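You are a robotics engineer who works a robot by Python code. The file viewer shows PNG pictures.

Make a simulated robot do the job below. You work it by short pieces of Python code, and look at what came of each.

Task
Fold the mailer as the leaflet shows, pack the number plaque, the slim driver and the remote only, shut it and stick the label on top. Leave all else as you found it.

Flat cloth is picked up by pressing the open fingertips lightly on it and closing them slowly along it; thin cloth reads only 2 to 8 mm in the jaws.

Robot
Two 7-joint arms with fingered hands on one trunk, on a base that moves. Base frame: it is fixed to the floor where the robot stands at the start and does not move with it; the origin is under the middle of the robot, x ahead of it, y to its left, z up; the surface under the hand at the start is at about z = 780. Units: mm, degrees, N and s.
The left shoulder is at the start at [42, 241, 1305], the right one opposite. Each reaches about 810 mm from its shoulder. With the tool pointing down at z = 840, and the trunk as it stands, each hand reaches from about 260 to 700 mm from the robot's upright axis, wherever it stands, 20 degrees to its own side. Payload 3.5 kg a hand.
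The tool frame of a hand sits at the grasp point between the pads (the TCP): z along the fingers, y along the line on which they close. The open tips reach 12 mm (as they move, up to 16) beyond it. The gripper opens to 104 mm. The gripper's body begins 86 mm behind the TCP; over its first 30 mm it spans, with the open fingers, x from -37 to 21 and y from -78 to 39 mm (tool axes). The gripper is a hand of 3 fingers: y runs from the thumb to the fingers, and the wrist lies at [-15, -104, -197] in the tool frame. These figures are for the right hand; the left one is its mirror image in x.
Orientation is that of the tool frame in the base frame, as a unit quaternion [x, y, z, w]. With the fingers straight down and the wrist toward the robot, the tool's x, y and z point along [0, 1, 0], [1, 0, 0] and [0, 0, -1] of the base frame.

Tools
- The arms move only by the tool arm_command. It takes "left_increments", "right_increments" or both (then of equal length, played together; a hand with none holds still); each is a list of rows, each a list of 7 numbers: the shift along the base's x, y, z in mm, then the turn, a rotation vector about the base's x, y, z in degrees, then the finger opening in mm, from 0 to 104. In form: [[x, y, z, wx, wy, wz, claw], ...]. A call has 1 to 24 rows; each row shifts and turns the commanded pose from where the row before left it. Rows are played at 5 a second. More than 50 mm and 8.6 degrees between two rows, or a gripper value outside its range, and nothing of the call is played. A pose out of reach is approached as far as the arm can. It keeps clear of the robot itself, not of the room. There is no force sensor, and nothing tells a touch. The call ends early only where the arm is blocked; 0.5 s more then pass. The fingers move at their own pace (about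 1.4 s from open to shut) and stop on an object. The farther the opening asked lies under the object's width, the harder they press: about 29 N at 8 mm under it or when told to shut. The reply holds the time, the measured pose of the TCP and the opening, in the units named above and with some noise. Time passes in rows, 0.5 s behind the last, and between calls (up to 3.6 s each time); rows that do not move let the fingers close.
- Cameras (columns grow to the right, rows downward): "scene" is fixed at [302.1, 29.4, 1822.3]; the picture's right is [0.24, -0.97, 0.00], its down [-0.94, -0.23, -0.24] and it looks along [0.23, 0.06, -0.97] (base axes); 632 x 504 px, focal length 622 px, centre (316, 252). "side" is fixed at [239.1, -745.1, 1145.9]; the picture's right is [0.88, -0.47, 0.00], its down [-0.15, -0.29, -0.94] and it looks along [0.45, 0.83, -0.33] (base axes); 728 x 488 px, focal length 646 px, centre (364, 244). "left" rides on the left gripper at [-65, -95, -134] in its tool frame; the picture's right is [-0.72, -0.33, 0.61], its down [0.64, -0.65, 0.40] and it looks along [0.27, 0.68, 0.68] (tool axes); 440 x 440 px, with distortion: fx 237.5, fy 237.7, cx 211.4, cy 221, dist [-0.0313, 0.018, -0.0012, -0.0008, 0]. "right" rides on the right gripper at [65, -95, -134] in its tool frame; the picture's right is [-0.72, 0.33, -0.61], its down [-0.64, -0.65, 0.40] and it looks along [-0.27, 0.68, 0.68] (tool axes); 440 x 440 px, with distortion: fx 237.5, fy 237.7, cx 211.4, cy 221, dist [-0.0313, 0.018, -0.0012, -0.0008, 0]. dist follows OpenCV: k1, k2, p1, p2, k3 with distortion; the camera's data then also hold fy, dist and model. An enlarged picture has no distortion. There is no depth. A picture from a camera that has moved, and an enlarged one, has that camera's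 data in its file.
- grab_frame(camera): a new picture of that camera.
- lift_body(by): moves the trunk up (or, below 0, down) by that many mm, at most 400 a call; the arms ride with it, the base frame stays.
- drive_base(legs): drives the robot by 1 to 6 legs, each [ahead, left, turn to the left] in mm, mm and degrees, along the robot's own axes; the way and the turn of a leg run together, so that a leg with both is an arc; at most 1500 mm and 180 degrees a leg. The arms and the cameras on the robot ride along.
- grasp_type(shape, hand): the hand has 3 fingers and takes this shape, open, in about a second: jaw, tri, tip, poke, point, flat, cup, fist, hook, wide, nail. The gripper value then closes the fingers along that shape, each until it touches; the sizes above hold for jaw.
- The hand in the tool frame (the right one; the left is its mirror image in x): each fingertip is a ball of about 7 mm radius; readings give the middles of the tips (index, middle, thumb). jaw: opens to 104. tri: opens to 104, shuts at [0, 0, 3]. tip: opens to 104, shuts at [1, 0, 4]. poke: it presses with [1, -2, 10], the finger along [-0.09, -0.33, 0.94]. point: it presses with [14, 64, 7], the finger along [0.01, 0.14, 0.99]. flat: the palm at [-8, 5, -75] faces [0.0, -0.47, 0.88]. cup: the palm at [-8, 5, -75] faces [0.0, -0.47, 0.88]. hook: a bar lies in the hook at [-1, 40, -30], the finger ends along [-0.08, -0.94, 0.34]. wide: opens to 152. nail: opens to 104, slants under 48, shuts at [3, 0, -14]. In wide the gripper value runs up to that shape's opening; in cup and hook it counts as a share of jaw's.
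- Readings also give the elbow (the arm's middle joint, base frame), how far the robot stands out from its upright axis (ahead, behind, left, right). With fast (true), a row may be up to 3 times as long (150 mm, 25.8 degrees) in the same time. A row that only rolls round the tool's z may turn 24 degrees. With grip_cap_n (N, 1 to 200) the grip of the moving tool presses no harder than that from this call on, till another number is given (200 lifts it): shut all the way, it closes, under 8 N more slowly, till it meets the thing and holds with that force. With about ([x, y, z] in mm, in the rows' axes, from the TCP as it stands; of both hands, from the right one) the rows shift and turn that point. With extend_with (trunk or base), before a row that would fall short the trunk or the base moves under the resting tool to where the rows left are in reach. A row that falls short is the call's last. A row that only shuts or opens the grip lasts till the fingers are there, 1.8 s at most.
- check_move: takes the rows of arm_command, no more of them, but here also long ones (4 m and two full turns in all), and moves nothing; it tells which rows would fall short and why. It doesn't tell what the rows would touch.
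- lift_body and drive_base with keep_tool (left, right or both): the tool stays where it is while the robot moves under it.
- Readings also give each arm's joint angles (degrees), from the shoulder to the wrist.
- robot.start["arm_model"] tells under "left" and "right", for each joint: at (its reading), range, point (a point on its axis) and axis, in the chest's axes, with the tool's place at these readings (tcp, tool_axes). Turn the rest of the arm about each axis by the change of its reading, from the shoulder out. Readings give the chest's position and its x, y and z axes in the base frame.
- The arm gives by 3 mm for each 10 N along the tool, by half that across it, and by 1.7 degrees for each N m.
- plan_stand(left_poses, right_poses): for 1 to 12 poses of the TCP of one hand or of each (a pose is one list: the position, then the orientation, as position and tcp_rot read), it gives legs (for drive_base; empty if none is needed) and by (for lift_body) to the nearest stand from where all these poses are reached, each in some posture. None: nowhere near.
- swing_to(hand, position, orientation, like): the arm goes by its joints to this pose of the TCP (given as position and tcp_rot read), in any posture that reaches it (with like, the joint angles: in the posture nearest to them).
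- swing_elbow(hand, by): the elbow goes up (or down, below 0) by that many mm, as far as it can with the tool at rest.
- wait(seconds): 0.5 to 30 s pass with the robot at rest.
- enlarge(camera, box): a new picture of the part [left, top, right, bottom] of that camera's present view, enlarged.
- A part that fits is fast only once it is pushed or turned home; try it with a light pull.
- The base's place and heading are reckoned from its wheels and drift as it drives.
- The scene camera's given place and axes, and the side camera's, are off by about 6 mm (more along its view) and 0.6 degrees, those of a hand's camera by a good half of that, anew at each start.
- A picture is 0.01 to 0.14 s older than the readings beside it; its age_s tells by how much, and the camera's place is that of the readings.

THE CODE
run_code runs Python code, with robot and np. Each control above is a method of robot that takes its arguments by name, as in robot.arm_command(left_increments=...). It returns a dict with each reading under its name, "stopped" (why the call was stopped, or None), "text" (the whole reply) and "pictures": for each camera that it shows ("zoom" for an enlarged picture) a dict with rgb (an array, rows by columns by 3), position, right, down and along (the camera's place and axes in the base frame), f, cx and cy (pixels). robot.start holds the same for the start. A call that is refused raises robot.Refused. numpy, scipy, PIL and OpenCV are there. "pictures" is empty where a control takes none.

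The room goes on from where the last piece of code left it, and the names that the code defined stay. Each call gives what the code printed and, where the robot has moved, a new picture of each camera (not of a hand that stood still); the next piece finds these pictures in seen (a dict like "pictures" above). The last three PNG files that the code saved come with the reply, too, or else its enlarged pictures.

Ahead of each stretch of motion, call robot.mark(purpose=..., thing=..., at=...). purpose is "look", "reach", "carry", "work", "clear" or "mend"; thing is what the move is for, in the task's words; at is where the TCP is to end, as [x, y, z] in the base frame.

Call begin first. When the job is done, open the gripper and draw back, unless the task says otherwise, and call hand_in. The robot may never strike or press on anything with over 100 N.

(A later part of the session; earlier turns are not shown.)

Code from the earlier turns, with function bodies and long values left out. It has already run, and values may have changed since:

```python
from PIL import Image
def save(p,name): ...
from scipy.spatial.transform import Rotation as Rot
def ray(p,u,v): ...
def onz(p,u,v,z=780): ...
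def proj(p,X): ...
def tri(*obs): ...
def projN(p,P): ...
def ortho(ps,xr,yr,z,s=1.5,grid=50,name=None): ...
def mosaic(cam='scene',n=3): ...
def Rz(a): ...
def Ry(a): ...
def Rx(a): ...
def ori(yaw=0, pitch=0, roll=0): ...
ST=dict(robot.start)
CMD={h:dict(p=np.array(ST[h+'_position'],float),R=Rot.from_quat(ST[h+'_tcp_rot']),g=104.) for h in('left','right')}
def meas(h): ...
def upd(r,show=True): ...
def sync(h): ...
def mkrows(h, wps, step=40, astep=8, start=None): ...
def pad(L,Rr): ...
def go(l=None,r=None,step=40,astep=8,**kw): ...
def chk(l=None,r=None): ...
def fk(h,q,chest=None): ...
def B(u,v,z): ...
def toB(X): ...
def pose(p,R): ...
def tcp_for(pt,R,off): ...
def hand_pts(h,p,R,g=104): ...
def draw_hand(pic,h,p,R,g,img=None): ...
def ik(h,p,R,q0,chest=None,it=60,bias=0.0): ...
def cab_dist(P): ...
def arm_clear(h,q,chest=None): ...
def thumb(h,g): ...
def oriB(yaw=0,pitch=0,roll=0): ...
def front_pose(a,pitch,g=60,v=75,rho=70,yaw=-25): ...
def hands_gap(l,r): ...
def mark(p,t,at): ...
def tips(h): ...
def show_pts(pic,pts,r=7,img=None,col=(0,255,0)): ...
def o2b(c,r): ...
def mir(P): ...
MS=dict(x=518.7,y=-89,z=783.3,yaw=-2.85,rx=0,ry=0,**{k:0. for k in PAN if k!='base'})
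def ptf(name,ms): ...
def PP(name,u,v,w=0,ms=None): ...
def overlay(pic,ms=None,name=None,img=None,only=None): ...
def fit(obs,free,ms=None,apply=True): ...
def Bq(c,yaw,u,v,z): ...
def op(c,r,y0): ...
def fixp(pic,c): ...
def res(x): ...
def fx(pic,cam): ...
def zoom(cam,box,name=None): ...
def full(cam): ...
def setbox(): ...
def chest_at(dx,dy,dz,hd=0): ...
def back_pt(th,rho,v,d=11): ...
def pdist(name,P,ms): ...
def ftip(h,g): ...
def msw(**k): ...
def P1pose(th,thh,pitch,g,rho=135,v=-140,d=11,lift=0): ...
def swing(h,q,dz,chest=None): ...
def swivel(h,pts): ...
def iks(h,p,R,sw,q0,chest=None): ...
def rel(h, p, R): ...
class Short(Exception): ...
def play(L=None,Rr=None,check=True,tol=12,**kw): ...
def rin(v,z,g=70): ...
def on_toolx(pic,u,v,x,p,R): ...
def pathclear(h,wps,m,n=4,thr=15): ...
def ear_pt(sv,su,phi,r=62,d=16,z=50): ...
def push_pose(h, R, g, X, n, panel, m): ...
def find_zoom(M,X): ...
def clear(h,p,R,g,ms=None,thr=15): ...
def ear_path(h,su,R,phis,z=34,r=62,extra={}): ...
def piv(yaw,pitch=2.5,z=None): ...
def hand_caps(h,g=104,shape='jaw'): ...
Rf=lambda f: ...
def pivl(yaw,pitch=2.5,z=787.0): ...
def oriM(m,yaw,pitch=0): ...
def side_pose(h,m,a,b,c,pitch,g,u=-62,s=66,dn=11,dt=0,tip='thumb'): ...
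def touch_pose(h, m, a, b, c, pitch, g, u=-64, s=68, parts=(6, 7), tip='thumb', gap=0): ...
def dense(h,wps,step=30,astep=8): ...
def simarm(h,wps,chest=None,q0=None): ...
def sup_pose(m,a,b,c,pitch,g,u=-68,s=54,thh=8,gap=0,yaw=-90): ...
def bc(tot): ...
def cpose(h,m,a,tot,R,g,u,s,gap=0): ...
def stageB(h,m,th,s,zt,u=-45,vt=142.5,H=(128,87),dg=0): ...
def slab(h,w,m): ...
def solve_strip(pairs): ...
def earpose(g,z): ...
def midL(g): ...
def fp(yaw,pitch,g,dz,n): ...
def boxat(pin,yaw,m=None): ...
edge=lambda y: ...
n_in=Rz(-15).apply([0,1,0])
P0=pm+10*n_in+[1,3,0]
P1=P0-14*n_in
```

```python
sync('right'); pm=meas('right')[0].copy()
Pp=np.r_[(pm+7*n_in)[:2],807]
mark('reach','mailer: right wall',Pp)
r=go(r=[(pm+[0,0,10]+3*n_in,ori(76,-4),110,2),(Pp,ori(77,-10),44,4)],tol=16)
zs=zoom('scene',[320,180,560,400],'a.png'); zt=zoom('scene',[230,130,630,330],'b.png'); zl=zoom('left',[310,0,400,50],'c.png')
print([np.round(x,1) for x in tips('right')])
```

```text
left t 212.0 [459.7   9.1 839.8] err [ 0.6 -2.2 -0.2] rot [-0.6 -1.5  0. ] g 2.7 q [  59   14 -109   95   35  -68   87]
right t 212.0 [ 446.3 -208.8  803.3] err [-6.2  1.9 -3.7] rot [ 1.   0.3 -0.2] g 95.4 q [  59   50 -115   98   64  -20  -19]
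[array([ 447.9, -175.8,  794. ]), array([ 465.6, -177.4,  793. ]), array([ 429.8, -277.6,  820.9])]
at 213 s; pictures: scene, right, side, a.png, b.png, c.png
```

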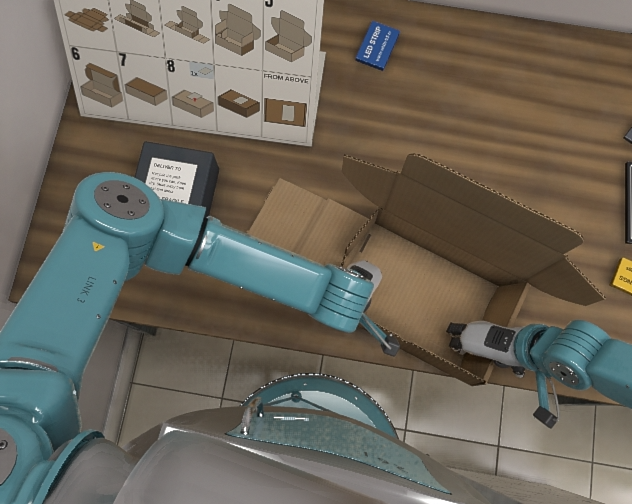

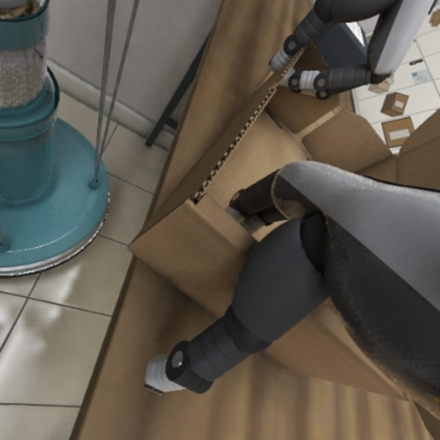

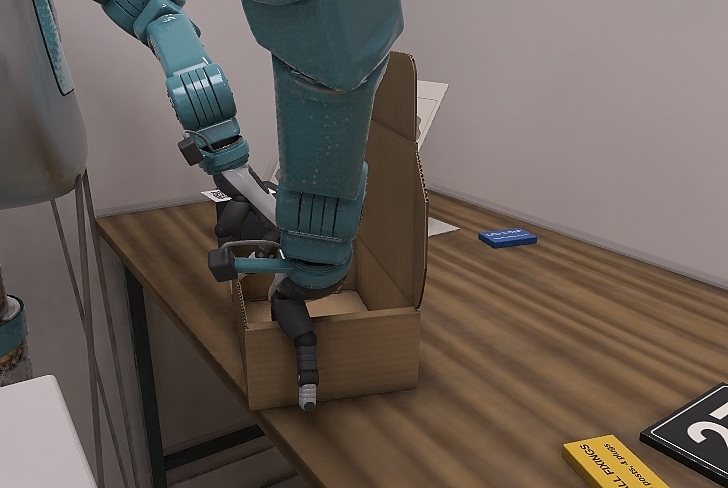

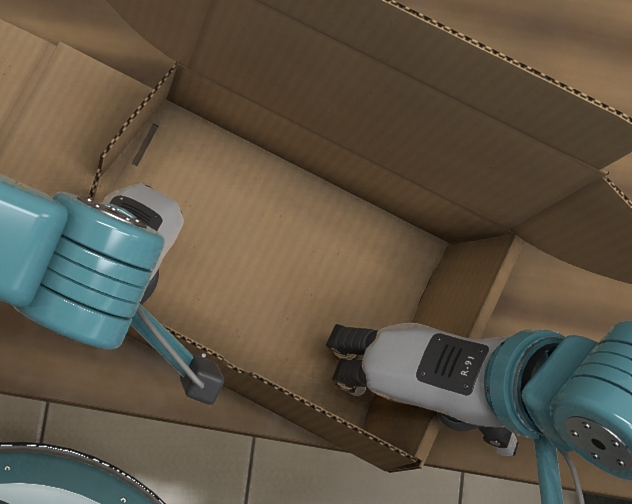

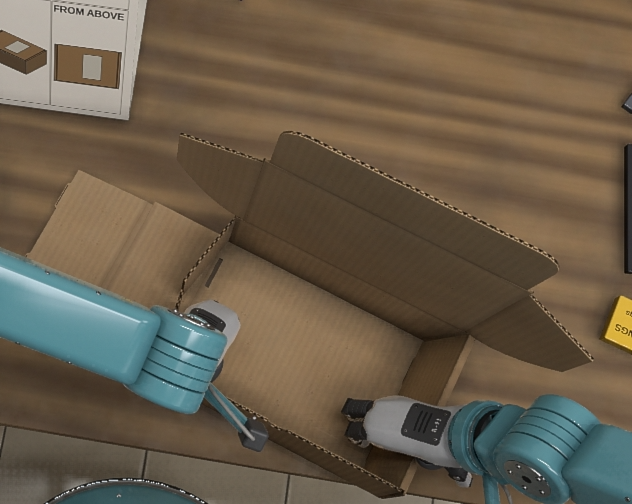

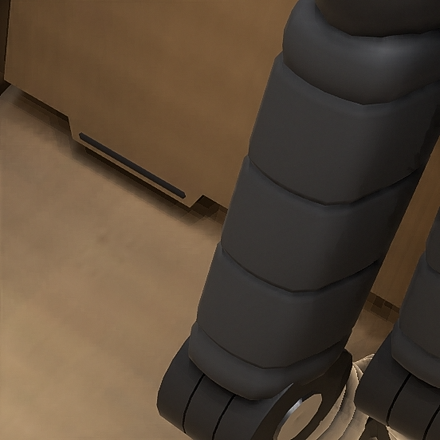

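```python
za=zoom('side',[395,290,435,320],'a.png'); zb=zoom('side',[235,310,275,340],'b.png'); zr=zoom('right',[165,165,245,245],'c.png')
print(ST['right_fingertips'])
```

```text
[[5.9, 33.6, 4.1], [-11.7, 36.1, 4.5], [0.6, -72.6, -6.2]]
at 214 s; pictures: a.png, b.png, c.png
```

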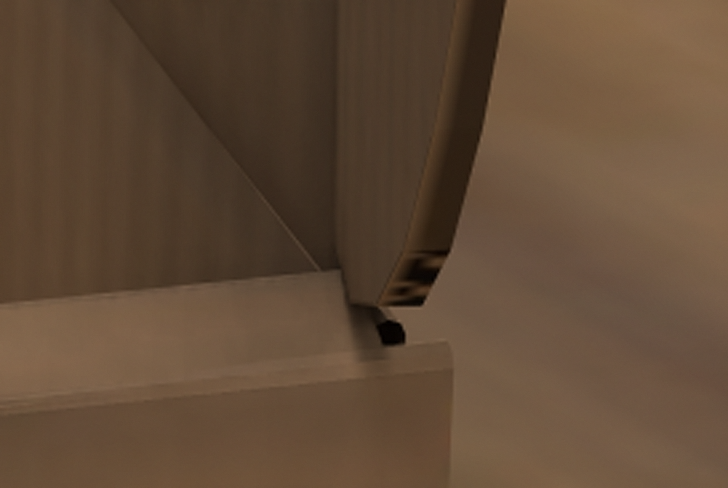

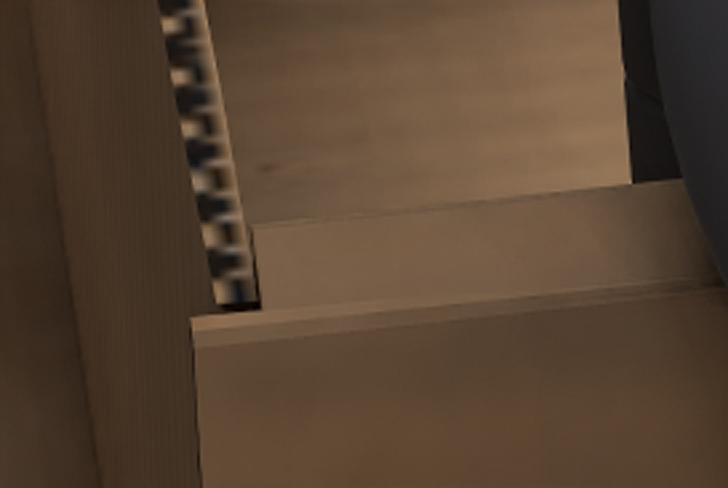

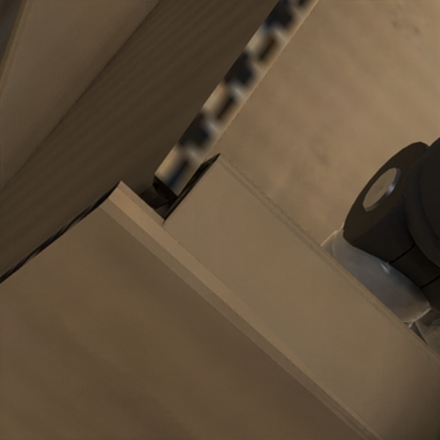

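```python
CMD['right']['p']=meas('right')[0]-np.array([0.3,-2.0,-0.7]); CMD['right']['R']=ori(77,-9.4)
MS.update(yaw=-15,front=92,back=92,sideR=89,stripR=70,innerR=91)
obs=[(zs,(176,64),('back',174.5,129,-1)),(zs,(420,464),('front',-174.7,-129,-1)),(zs,(167,100),('base',87,128)),(zs,(157,125),('base',64,124.2)),(zs,(59,42),('sideL',87.4,218)),(zs,(513,231),('back',174.5,-127,-1)),
(zt,(80,170),('innerL',80.6,314.5)),(zt,(179,133),('flapL',309,200.7)),(zt,(593,358),('flapR',309,-200.7)),(zt,(266,160),('lid',344,122.5)),(zt,(531,291),('lid',344,-122.5))]
fit(obs,['x','y','yaw','lid','flapL','flapR']); setbox(); M2=dict(MS)
print([np.round(toB(x),1) for x in tips('right')],np.round(toB(meas('right')[0]),1),np.round(toB(meas('left')[0]),1),[np.round(toB(x),1) for x in tips('left')])
overlay(zs,MS,'a.png')
```

```text
{'x': 512.5, 'y': -101.2, 'yaw': -13.5, 'lid': -2.1, 'flapL': -1.3, 'flapR': 11.7} res mm [1.2 4.9 1.5 1.6 3.8 1.  2.6 1.5 0.4 2.1 0.8]
[array([-45.5, -87.6,  14. ]), array([-27.9, -85.1,  13. ]), array([ -39.4, -190.8,   40.9])] [ -39.3 -120.1   23.3] [-77.1  94.9  59.8] [array([-79.6,  90.5,  58.2]), array([-77.2, 107.4,  59. ]), array([-90.9,  94.4,  62.8])]
at 214 s; pictures: a.png
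```

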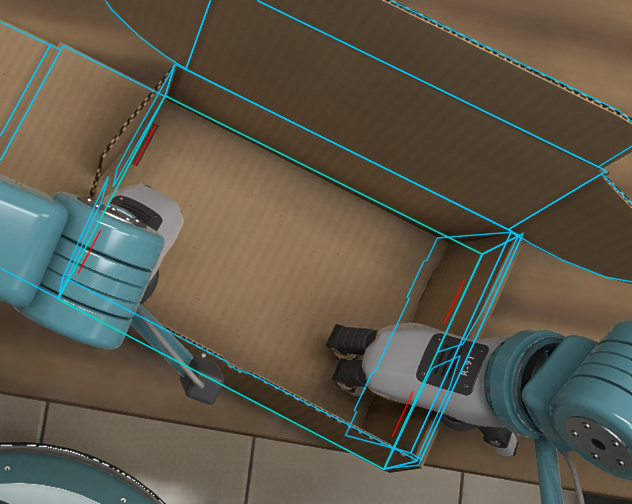

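```python
for uv in [(176,64),(102,158),(103,172),(91,197)]: print(np.round(toB(onz(zs,*uv,862)),1))
mark('mend','mailer: right inner wall',B(-40,-131,27))
Wr=[(B(-39,-125,27),oriB(90,-7),40,2),(B(-39,-130,28),oriB(90,-8),20,3)]
r=go(r=Wr,tol=16); r=go(r=[(None,None,0)],tol=16)
print([np.round(toB(x),1) for x in tips('right')],ST['right_fingertips'])
zl=zoom('left',[310,0,400,50],'c.png'); za=zoom('side',[395,290,435,320],'a.png')
```

```text
[ 87.9 130.4  82. ]
[  2.6 145.5  82. ]
[ -6.  140.3  82. ]
[-25.7 139.5  82. ]
left t 215.4 [459.2   7.5 840.3] err [ 0.1 -3.8  0.3] rot [-0.7 -1.4  0.2] g 2.7 q [  59   14 -109   95   35  -68   87]
right t 215.4 [ 446.1 -218.7  808.1] err [ 1.8 -0.2  0.1] rot [ 0.4  0.7 -0.3] g 52.1 q [  60   52 -117   98   69  -18  -23]
left t 216.7 [457.7   4.2 841.6] err [-1.4 -7.1  1.6] rot [-1.  -1.5 -0.2] g 2.6 q [  59   14 -108   95   35  -68   87]
right t 216.7 [ 446.5 -214.8  809.3] err [2.2 3.7 1.3] rot [ 0.9  0.5 -0.3] g 3.5 q [  60   52 -116   98   69  -17  -23]
[array([ -43.5, -127.6,   27.1]), array([ -27. , -127.6,   26.4]), array([ -38.7, -146.2,   29.8])] [[5.8, -1.4, 2.5], [-10.7, -1.3, 2.9], [0.9, -20.2, 2.1]]
at 217 s; pictures: scene, right, left, side, c.png, a.png
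```

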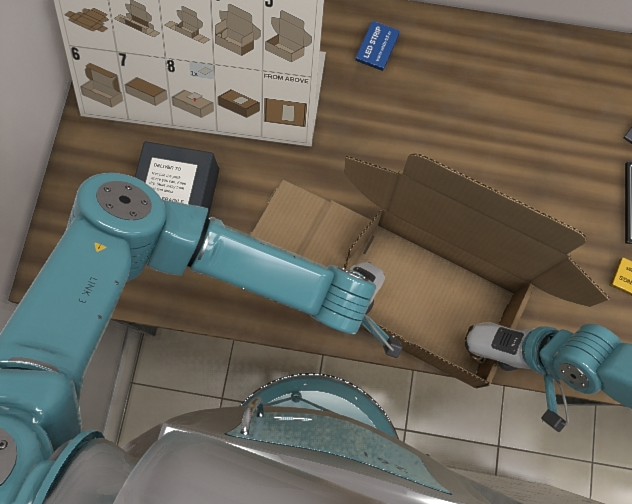

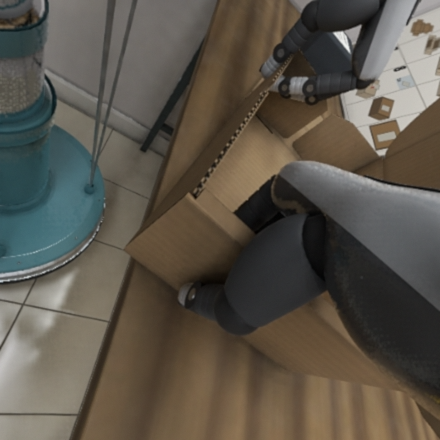

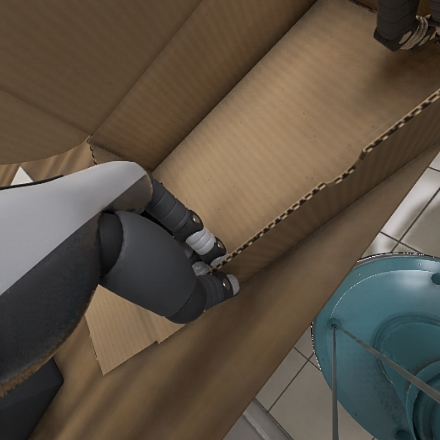

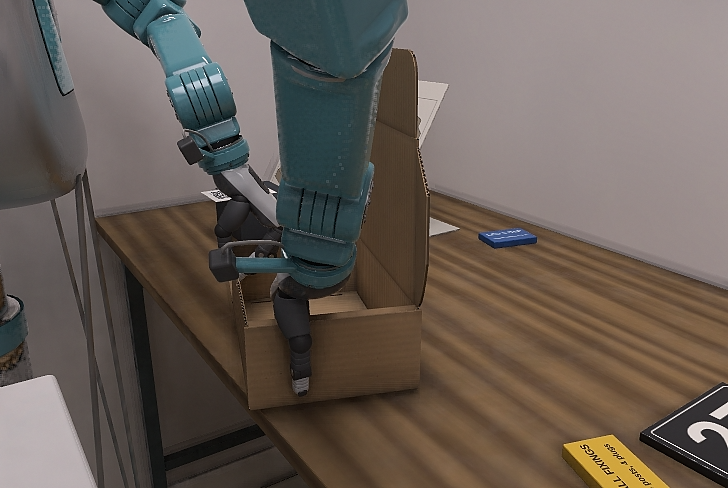

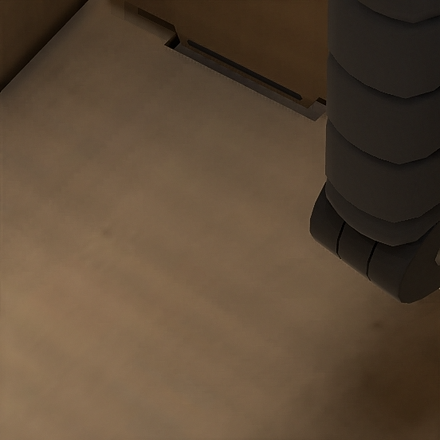

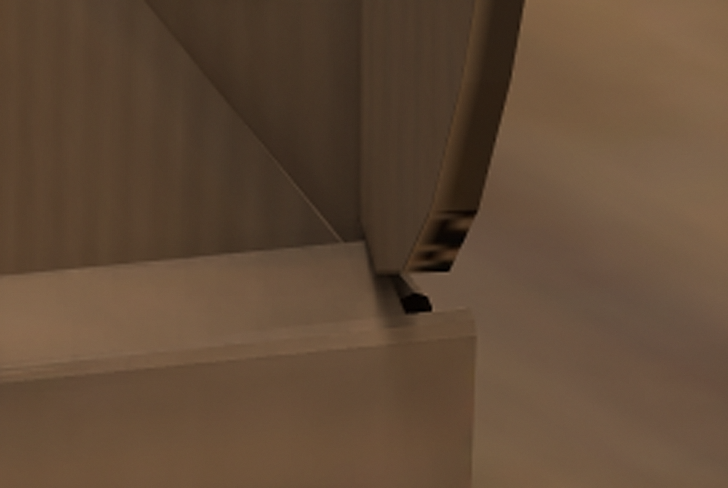

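```python
n_in=Rz(-13.5).apply([0,1,0])
pR0=CMD['right']['p']+11*n_in+[0,0,-2]; RR0=CMD['right']['R']; pL0=CMD['left']['p'].copy(); RL0=CMD['left']['R']
pinR=pR0+RR0.apply([0,-10,3]); pinL=pL0+RL0.apply([0,-7,2])
def carry(t,dpsi=24.5,dpin=np.array([14,0,0.]),lyaw=1.0,lp=-4):
    Rb=Rz(dpsi*t); T=lambda X: pinR+dpin*t+Rb.apply(X-pinR)
    Rr=Rb*RR0; Rl=Rz(dpsi*t*lyaw)*RL0*Rot.from_rotvec(np.radians([lp*t,0,0])*1)
    return (T(pinL)-Rl.apply([0,-7,2]),Rl,0),(T(pinR)-Rr.apply([0,-10,3]),Rr,0),T
for lp in (-4,4):
    l,r_,T=carry(1,lp=lp); print(lp,l[0],l[1].apply([0,0,1]))
l,r_,T=carry(1); c=T(B(0,0,0)+[0,0,0]-3*n_in); mT=msw(x=c[0],y=c[1],yaw=MS['yaw']+24.5); C=PP('innerL',-80.6,314.5,0,mT); Fc=PP('base',-88,131,0,mT)
print(c,'corner',C,round(edge(C[1])-C[0]),'base corner',round(edge(Fc[1])-Fc[0]))
for ly,lp in [(1,0),(0.6,0),(0.6,4),(0.6,-4)]:
    l,r_,T=carry(1,lyaw=ly,lp=lp); print(ly,lp); x=chk(l=[l],r=[r_])
```

```text
-4 [376.8  -3.2 840.5] [-0.3 -0.1 -1. ]
4 [376.7  -3.2 839.5] [-0.4 -0.1 -0.9]
[472.6 -86.4 780. ] corner [333.4 206.9 783.3] 38 base corner 25
1 0
every row is in reach
left fingertips at the last pose, as now bent (base frame): [[376.0, -11.0, 839.0], [374.0, 6.0, 839.0], [364.0, -8.0, 843.0]]
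right fingertips at the last pose, as now bent (base frame): [[451.0, -212.0, 803.0], [468.0, -208.0, 802.0], [460.0, -229.0, 806.0]]
0.6 0
every row is in reach
left fingertips at the last pose, as now bent (base frame): [[375.0, -12.0, 839.0], [377.0, 6.0, 839.0], [364.0, -7.0, 843.0]]
right fingertips at the last pose, as now bent (base frame): [[451.0, -212.0, 803.0], [468.0, -208.0, 802.0], [460.0, -229.0, 806.0]]
0.6 4
every row is in reach
left fingertips at the last pose, as now bent (base frame): [[375.0, -12.0, 839.0], [376.0, 6.0, 839.0], [364.0, -7.0, 844.0]]
right fingertips at the last pose, as now bent (base frame): [[451.0, -212.0, 803.0], [468.0, -208.0, 802.0], [460.0, -229.0, 806.0]]
0.6 -4
every row is in reach
left fingertips at the last pose, as now bent (base frame): [[375.0, -12.0, 839.0], [377.0, 6.0, 840.0], [363.0, -7.0, 843.0]]
right fingertips at the last pose, as now bent (base frame): [[451.0, -212.0, 803.0], [468.0, -208.0, 802.0], [460.0, -229.0, 806.0]]
at 217 s; pictures: scene, side
```

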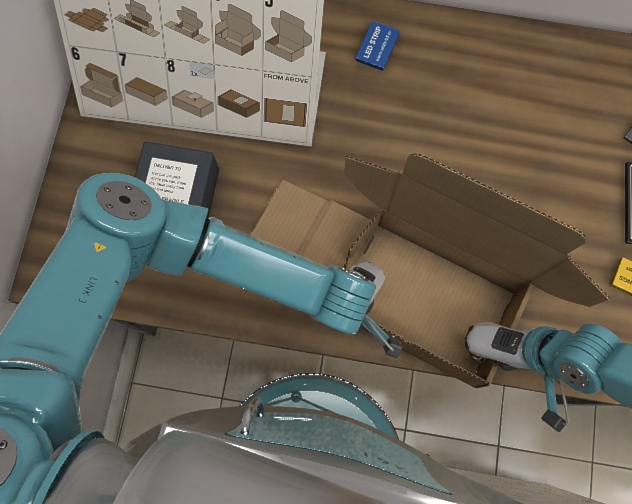

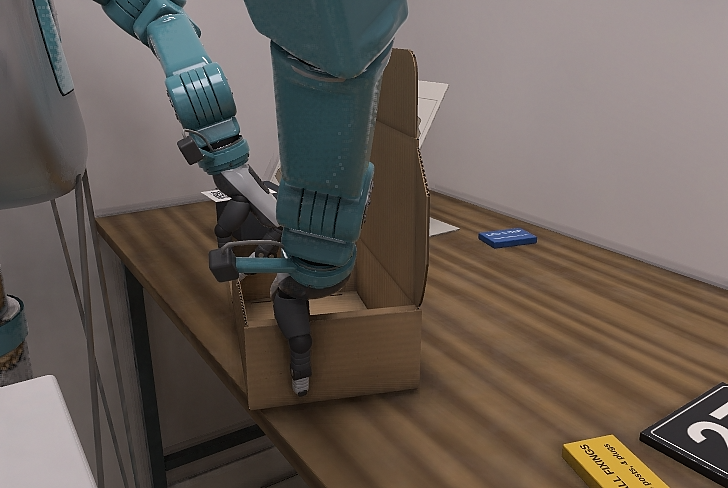

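```python
Ws=[carry(t,dpsi=25.5,dpin=np.array([13,0,0.]),lp=0) for t in (0.12,0.32,0.55,0.78,0.93,1)]
mark('carry','mailer',Ws[-1][0][0])
r=go(l=[(None,None,0,2)]+[w[0]+(2,) for w in Ws],r=[(pR0,RR0,0,2)]+[w[1]+(2,) for w in Ws],tol=14)
zs=zoom('scene',[290,200,550,420],'a.png'); zl=zoom('left',[310,0,400,50],'c.png'); za=zoom('side',[330,260,440,335],'b.png')
```

```text
left t 219.9 [374.2  -6.7 840.6] err [ 2.2 -2.   0.6] rot [ 0.2 -1.4  0.1] g 2.6 q [  47   11 -106  104   25  -89  118]
right t 219.9 [ 454.7 -207.5  806.3] err [-0.6  0.2  0.3] rot [ 0.5  1.1 -0.5] g 1.3 q [  62   45 -115   90  102  -30  -74]
at 220 s; pictures: scene, right, left, side, a.png, c.png, b.png
```

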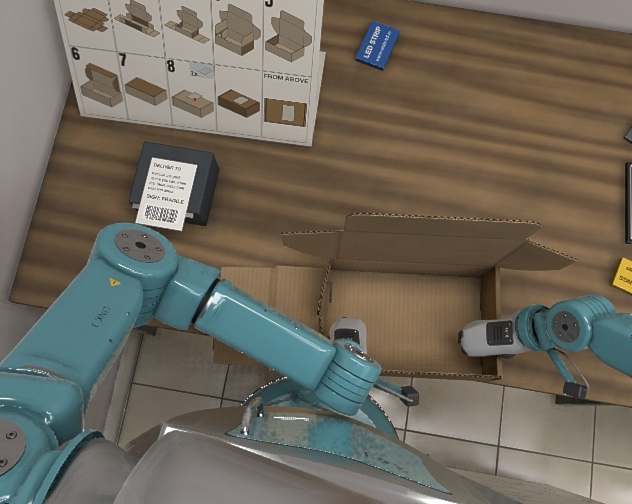

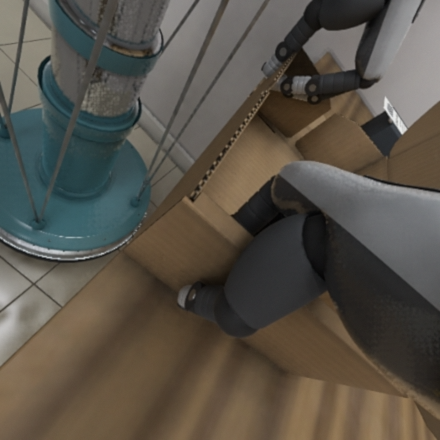

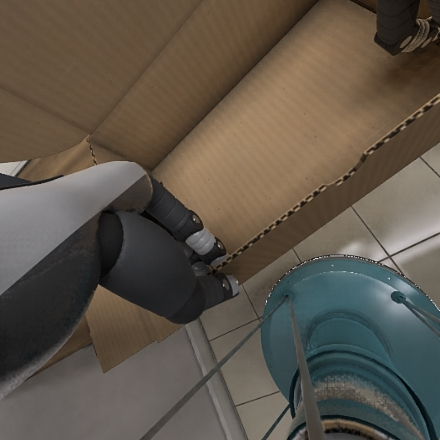

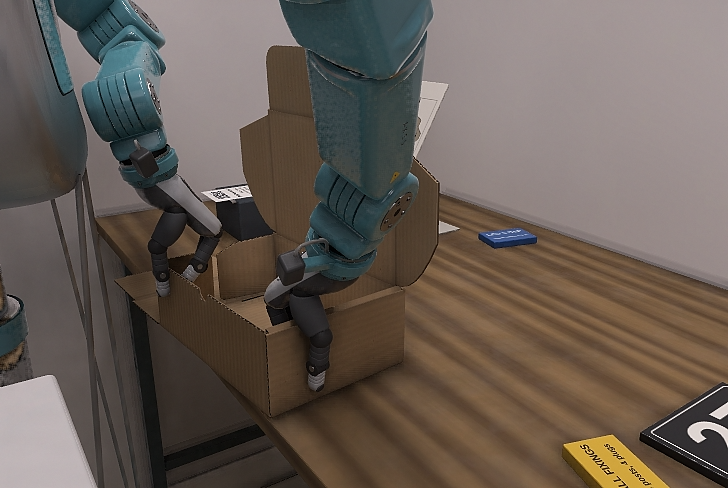

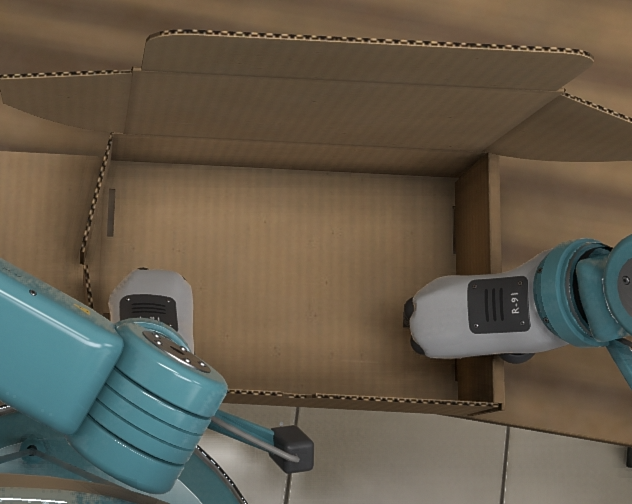

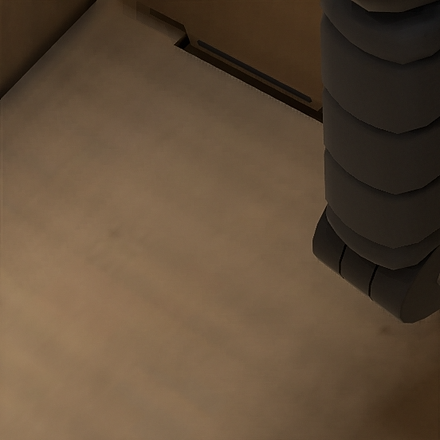

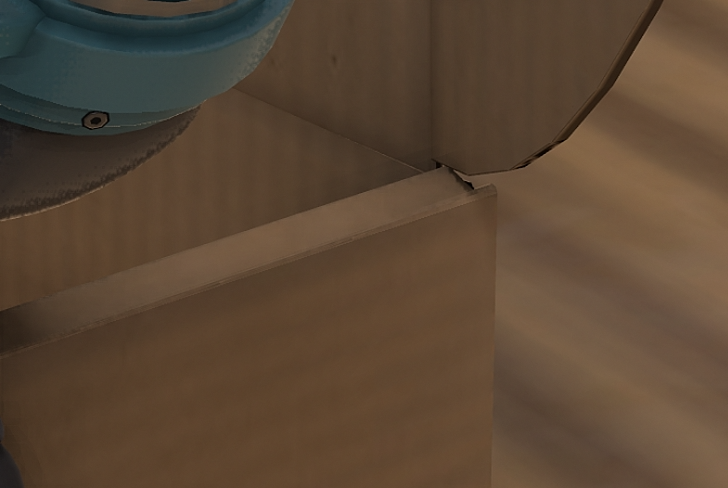

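```python
zb0=zoom('side',[385,277,415,297]); zl0=zoom('left',[335,0,385,40]); zr0=zoom('right',[170,170,230,230])
mark('work','mailer: right tabs into slots',CMD['right']['p']+[0,0,-13])
pR1=CMD['right']['p'].copy()
r=go(r=[(pR1+[-3,-2,-13],None,0,5)],tol=22)
print(ST['right_fingertips'])
zb1=zoom('side',[385,277,415,297]); zl1=zoom('left',[335,0,385,40]); zr1=zoom('right',[170,170,230,230])
def pair(a,b,name): Image.fromarray(np.hstack([a['rgb'],b['rgb']]).astype(np.uint8)).save(name)
pair(zb0,zb1,'a.png'); pair(zl0,zl1,'b.png'); pair(zr0,zr1,'c.png')
```

```text
left t 221.2 [372.4  -6.9 837.6] err [ 0.4 -2.2 -2.4] rot [ 0.2 -1.7  0.1] g 2.8 q [  47   11 -107  103   25  -88  118]
right t 221.2 [ 455.6 -207.4  802.1] err [3.3 2.3 9.1] rot [ 0.5  0.9 -0.3] g 1.8 q [  60   45 -114   88  103  -30  -75]
[[4.9, -3.9, 1.7], [-10.5, -4.1, 2.2], [0.3, -21.8, 1.7]]
at 221 s; pictures: scene, right, side, a.png, b.png, c.png
```

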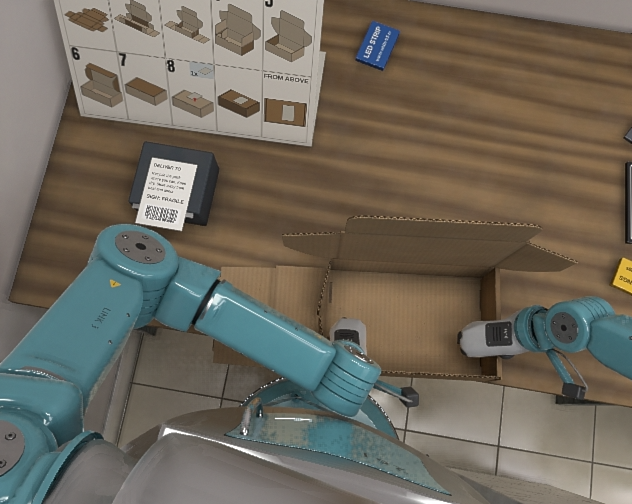

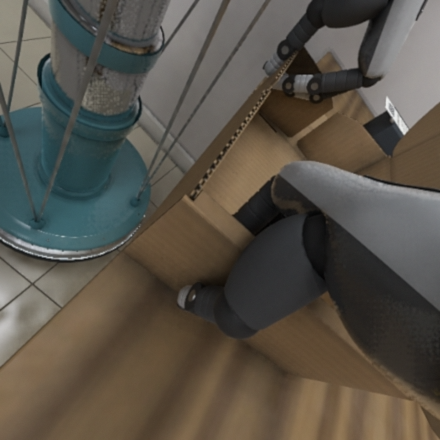

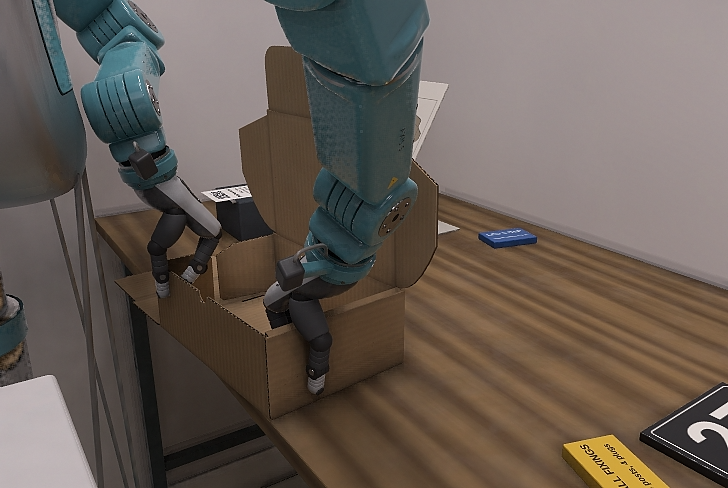

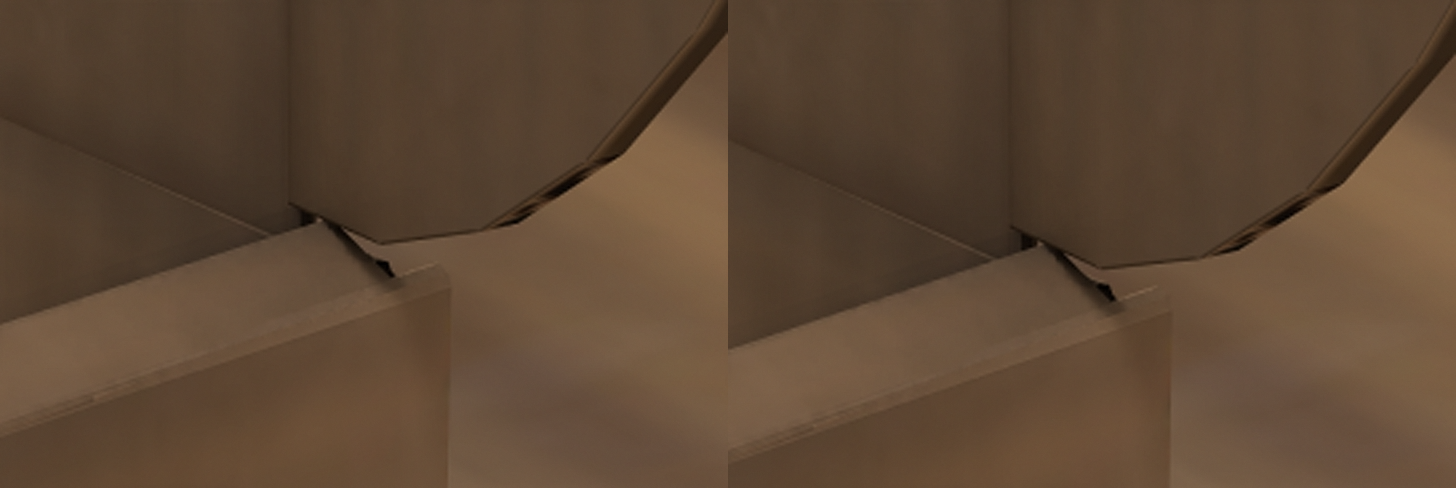

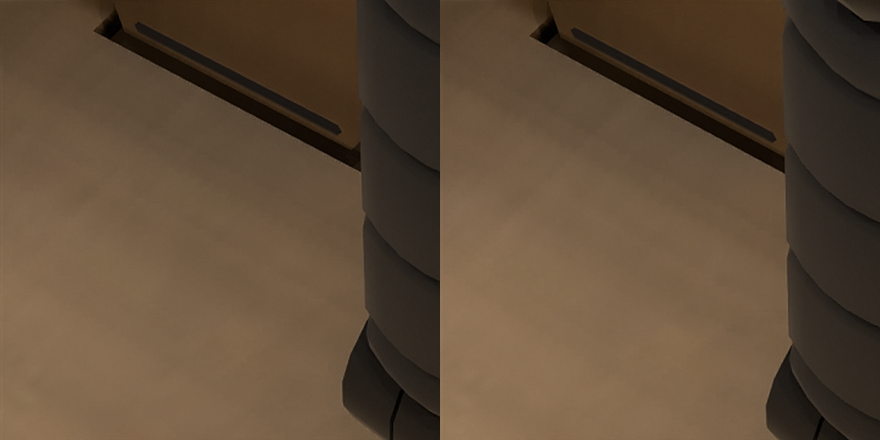

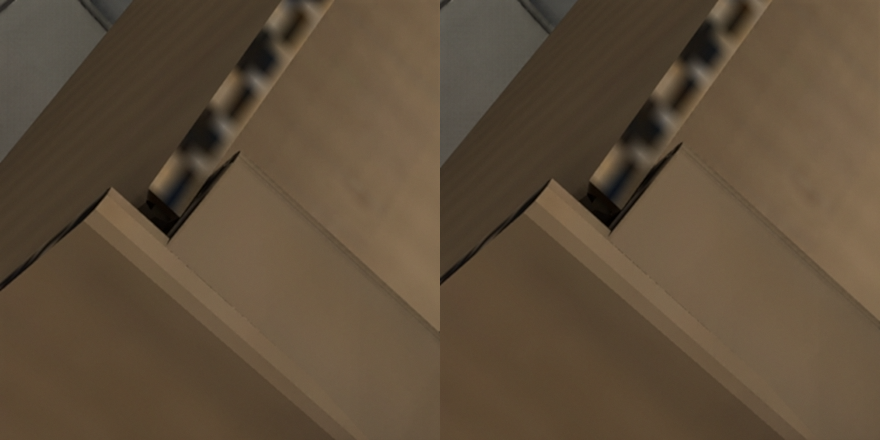

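```python
zs=zoom('scene',[290,200,550,420]); zt=zoom('scene',[200,180,600,420],'a.png')
obs=[(zs,(112,133),('back',174.5,129,-1)),(zs,(500,406),('front',-174.7,-129,-1)),(zs,(113,160),('base',87,128)),(zs,(114,189),('base',64,124.2)),(zs,(457,177),('base',87,-126)),(zs,(487,152),('back',174.5,-125,-1)),(zs,(132,69),('lid',344,122.5)),(zs,(565,91),('lid',344,-122.5))]
MS.update(x=470,y=-86,yaw=12,innerR=107,stripR=73)
fit(obs,['x','y','yaw','lid']); setbox(); M2=dict(MS)
print([np.round(toB(x),1) for x in tips('right')],[np.round(toB(x),1) for x in tips('left')])
overlay(zt,MS,'b.png')
X,e=tri((zr1,241,143),(zoom('side',[255,315,285,335],'c.png'),0,0)); 
```

```text
{'x': 467.9, 'y': -85.8, 'yaw': 11.6, 'lid': -1.7} res mm [2.2 2.3 0.5 2.2 2.6 1.2 1.8 0.5]
[array([ -41.3, -120.8,   21. ]), array([ -25.9, -121. ,   20.3]), array([ -36.6, -138.5,   23.2])] [array([-80.2,  92. ,  56. ]), array([-78. , 108.2,  57.3]), array([-92.1,  96.2,  60.7])]
at 221 s; pictures: a.png, b.png, c.png
```

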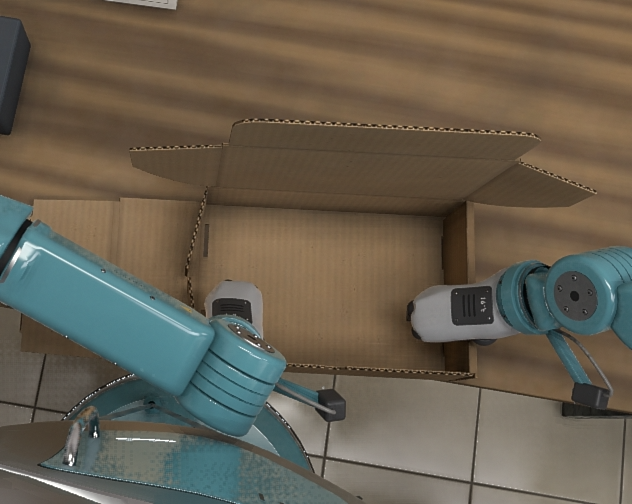

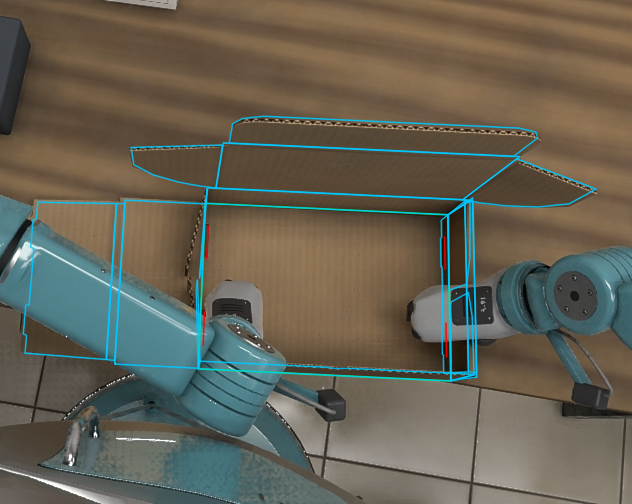

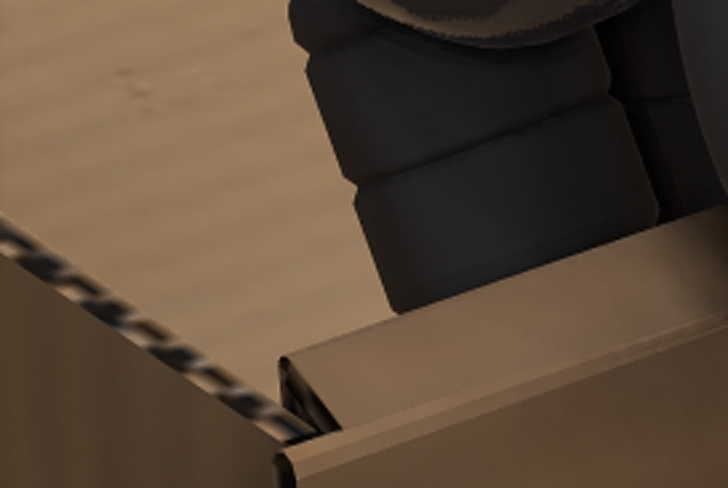

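```python
Rp_=oriB(90,14)
def presspose(u,v,z,g=20): return (B(u,v,z)-Rp_.apply(ftip('right',g)),Rp_,g)
Wr=[(B(-35,-124,27),None,26,2),(B(-33,-130,40),oriB(90,-4),46,2),(B(-20,-133,104),oriB(90,8),40),presspose(-8,-127.8,106)+(2,)]
simarm('right',Wr)
mark('reach','mailer: right wall top',Wr[-1][0])
r=go(r=Wr,tol=16)
print([np.round(toB(x),1) for x in tips('right')],ST['right_fingertips'])
zl1=zoom('left',[335,0,385,40],'a.png'); zr=zoom('right',[140,180,300,340],'b.png'); zd=zoom('side',[280,250,400,340],'c.png')
```

```text
right [ 458.4 -214.3  807. ] res 0.2 [  62   46 -115   90  101  -30  -74] elbow [ 373.5 -439.5 1220. ] cab 200
right [ 461.6 -219.8  820. ] res 0.2 [  60   49 -110   90  109  -32  -84] elbow [ 361.2 -451.8 1222.1] cab 202
right [ 474.9 -220.1  884. ] res 0.0 [ 59  57 -99  91 127 -44 -99] elbow [ 338.9 -476.4 1237.5] cab 209
right [ 486.6 -230.1  885.3] res 0.0 [  55   55  -94   82  136  -52 -110] elbow [ 336.7 -472.4 1226.5] cab 218
left t 223.4 [372.9  -6.4 839.7] err [ 0.9 -1.7 -0.3] rot [ 0.3 -1.3  0.1] g 2.9 q [  47   11 -107  104   25  -89  118]
right t 223.4 [ 488.6 -231.9  884.5] err [ 2.  -1.8 -0.8] rot [ 0.   0.8 -0. ] g 22.8 q [  55   55  -95   81  137  -53 -110]
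[array([ -15.6, -131.8,  105.2]), array([   2. , -129.2,  104. ]), array([ -10.7, -160.3,   99. ])] [[6.7, 15.2, 3.2], [-10.9, 17.4, 4.8], [1.7, -14.0, 2.2]]
at 223 s; pictures: scene, right, side, a.png, b.png, c.png
```

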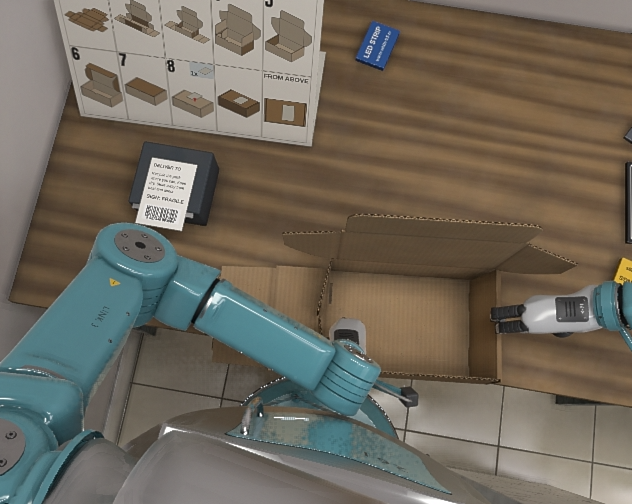

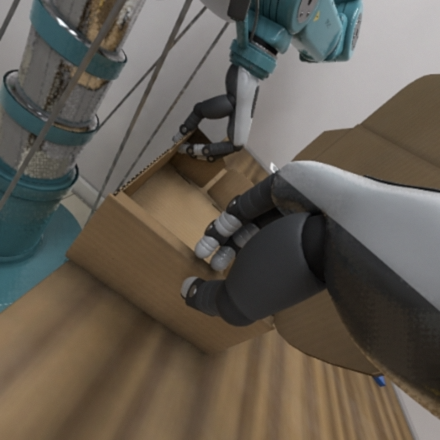

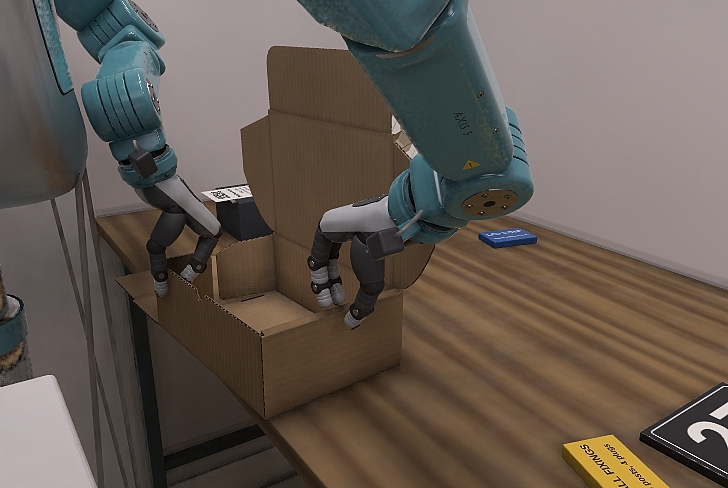

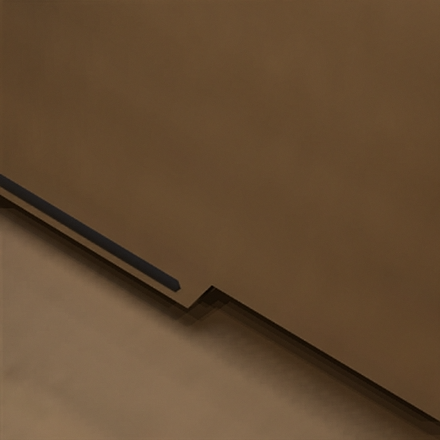

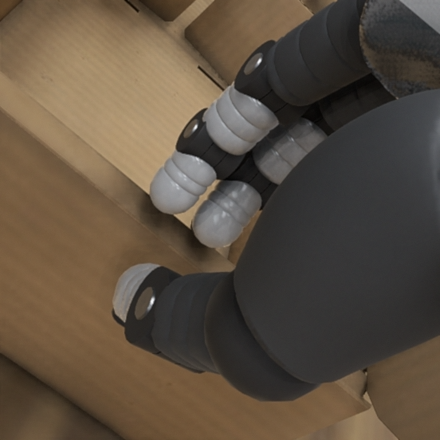

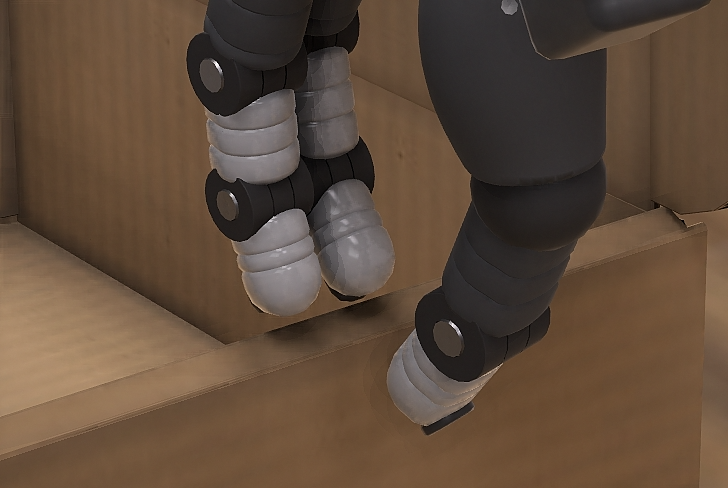

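```python
def shot(): return zoom('left',[290,0,440,110]),zoom('scene',[440,255,520,320]),zoom('side',[385,277,415,297])
A1=shot(); r=robot.wait(seconds=6); upd(r,False); A2=shot()
pair(A1[0],A2[0],'a.png'); pair(A1[1],A2[1],'b.png'); pair(A1[2],A2[2],'c.png')
```

```text
at 229 s; pictures: scene, side, a.png, b.png, c.png
```

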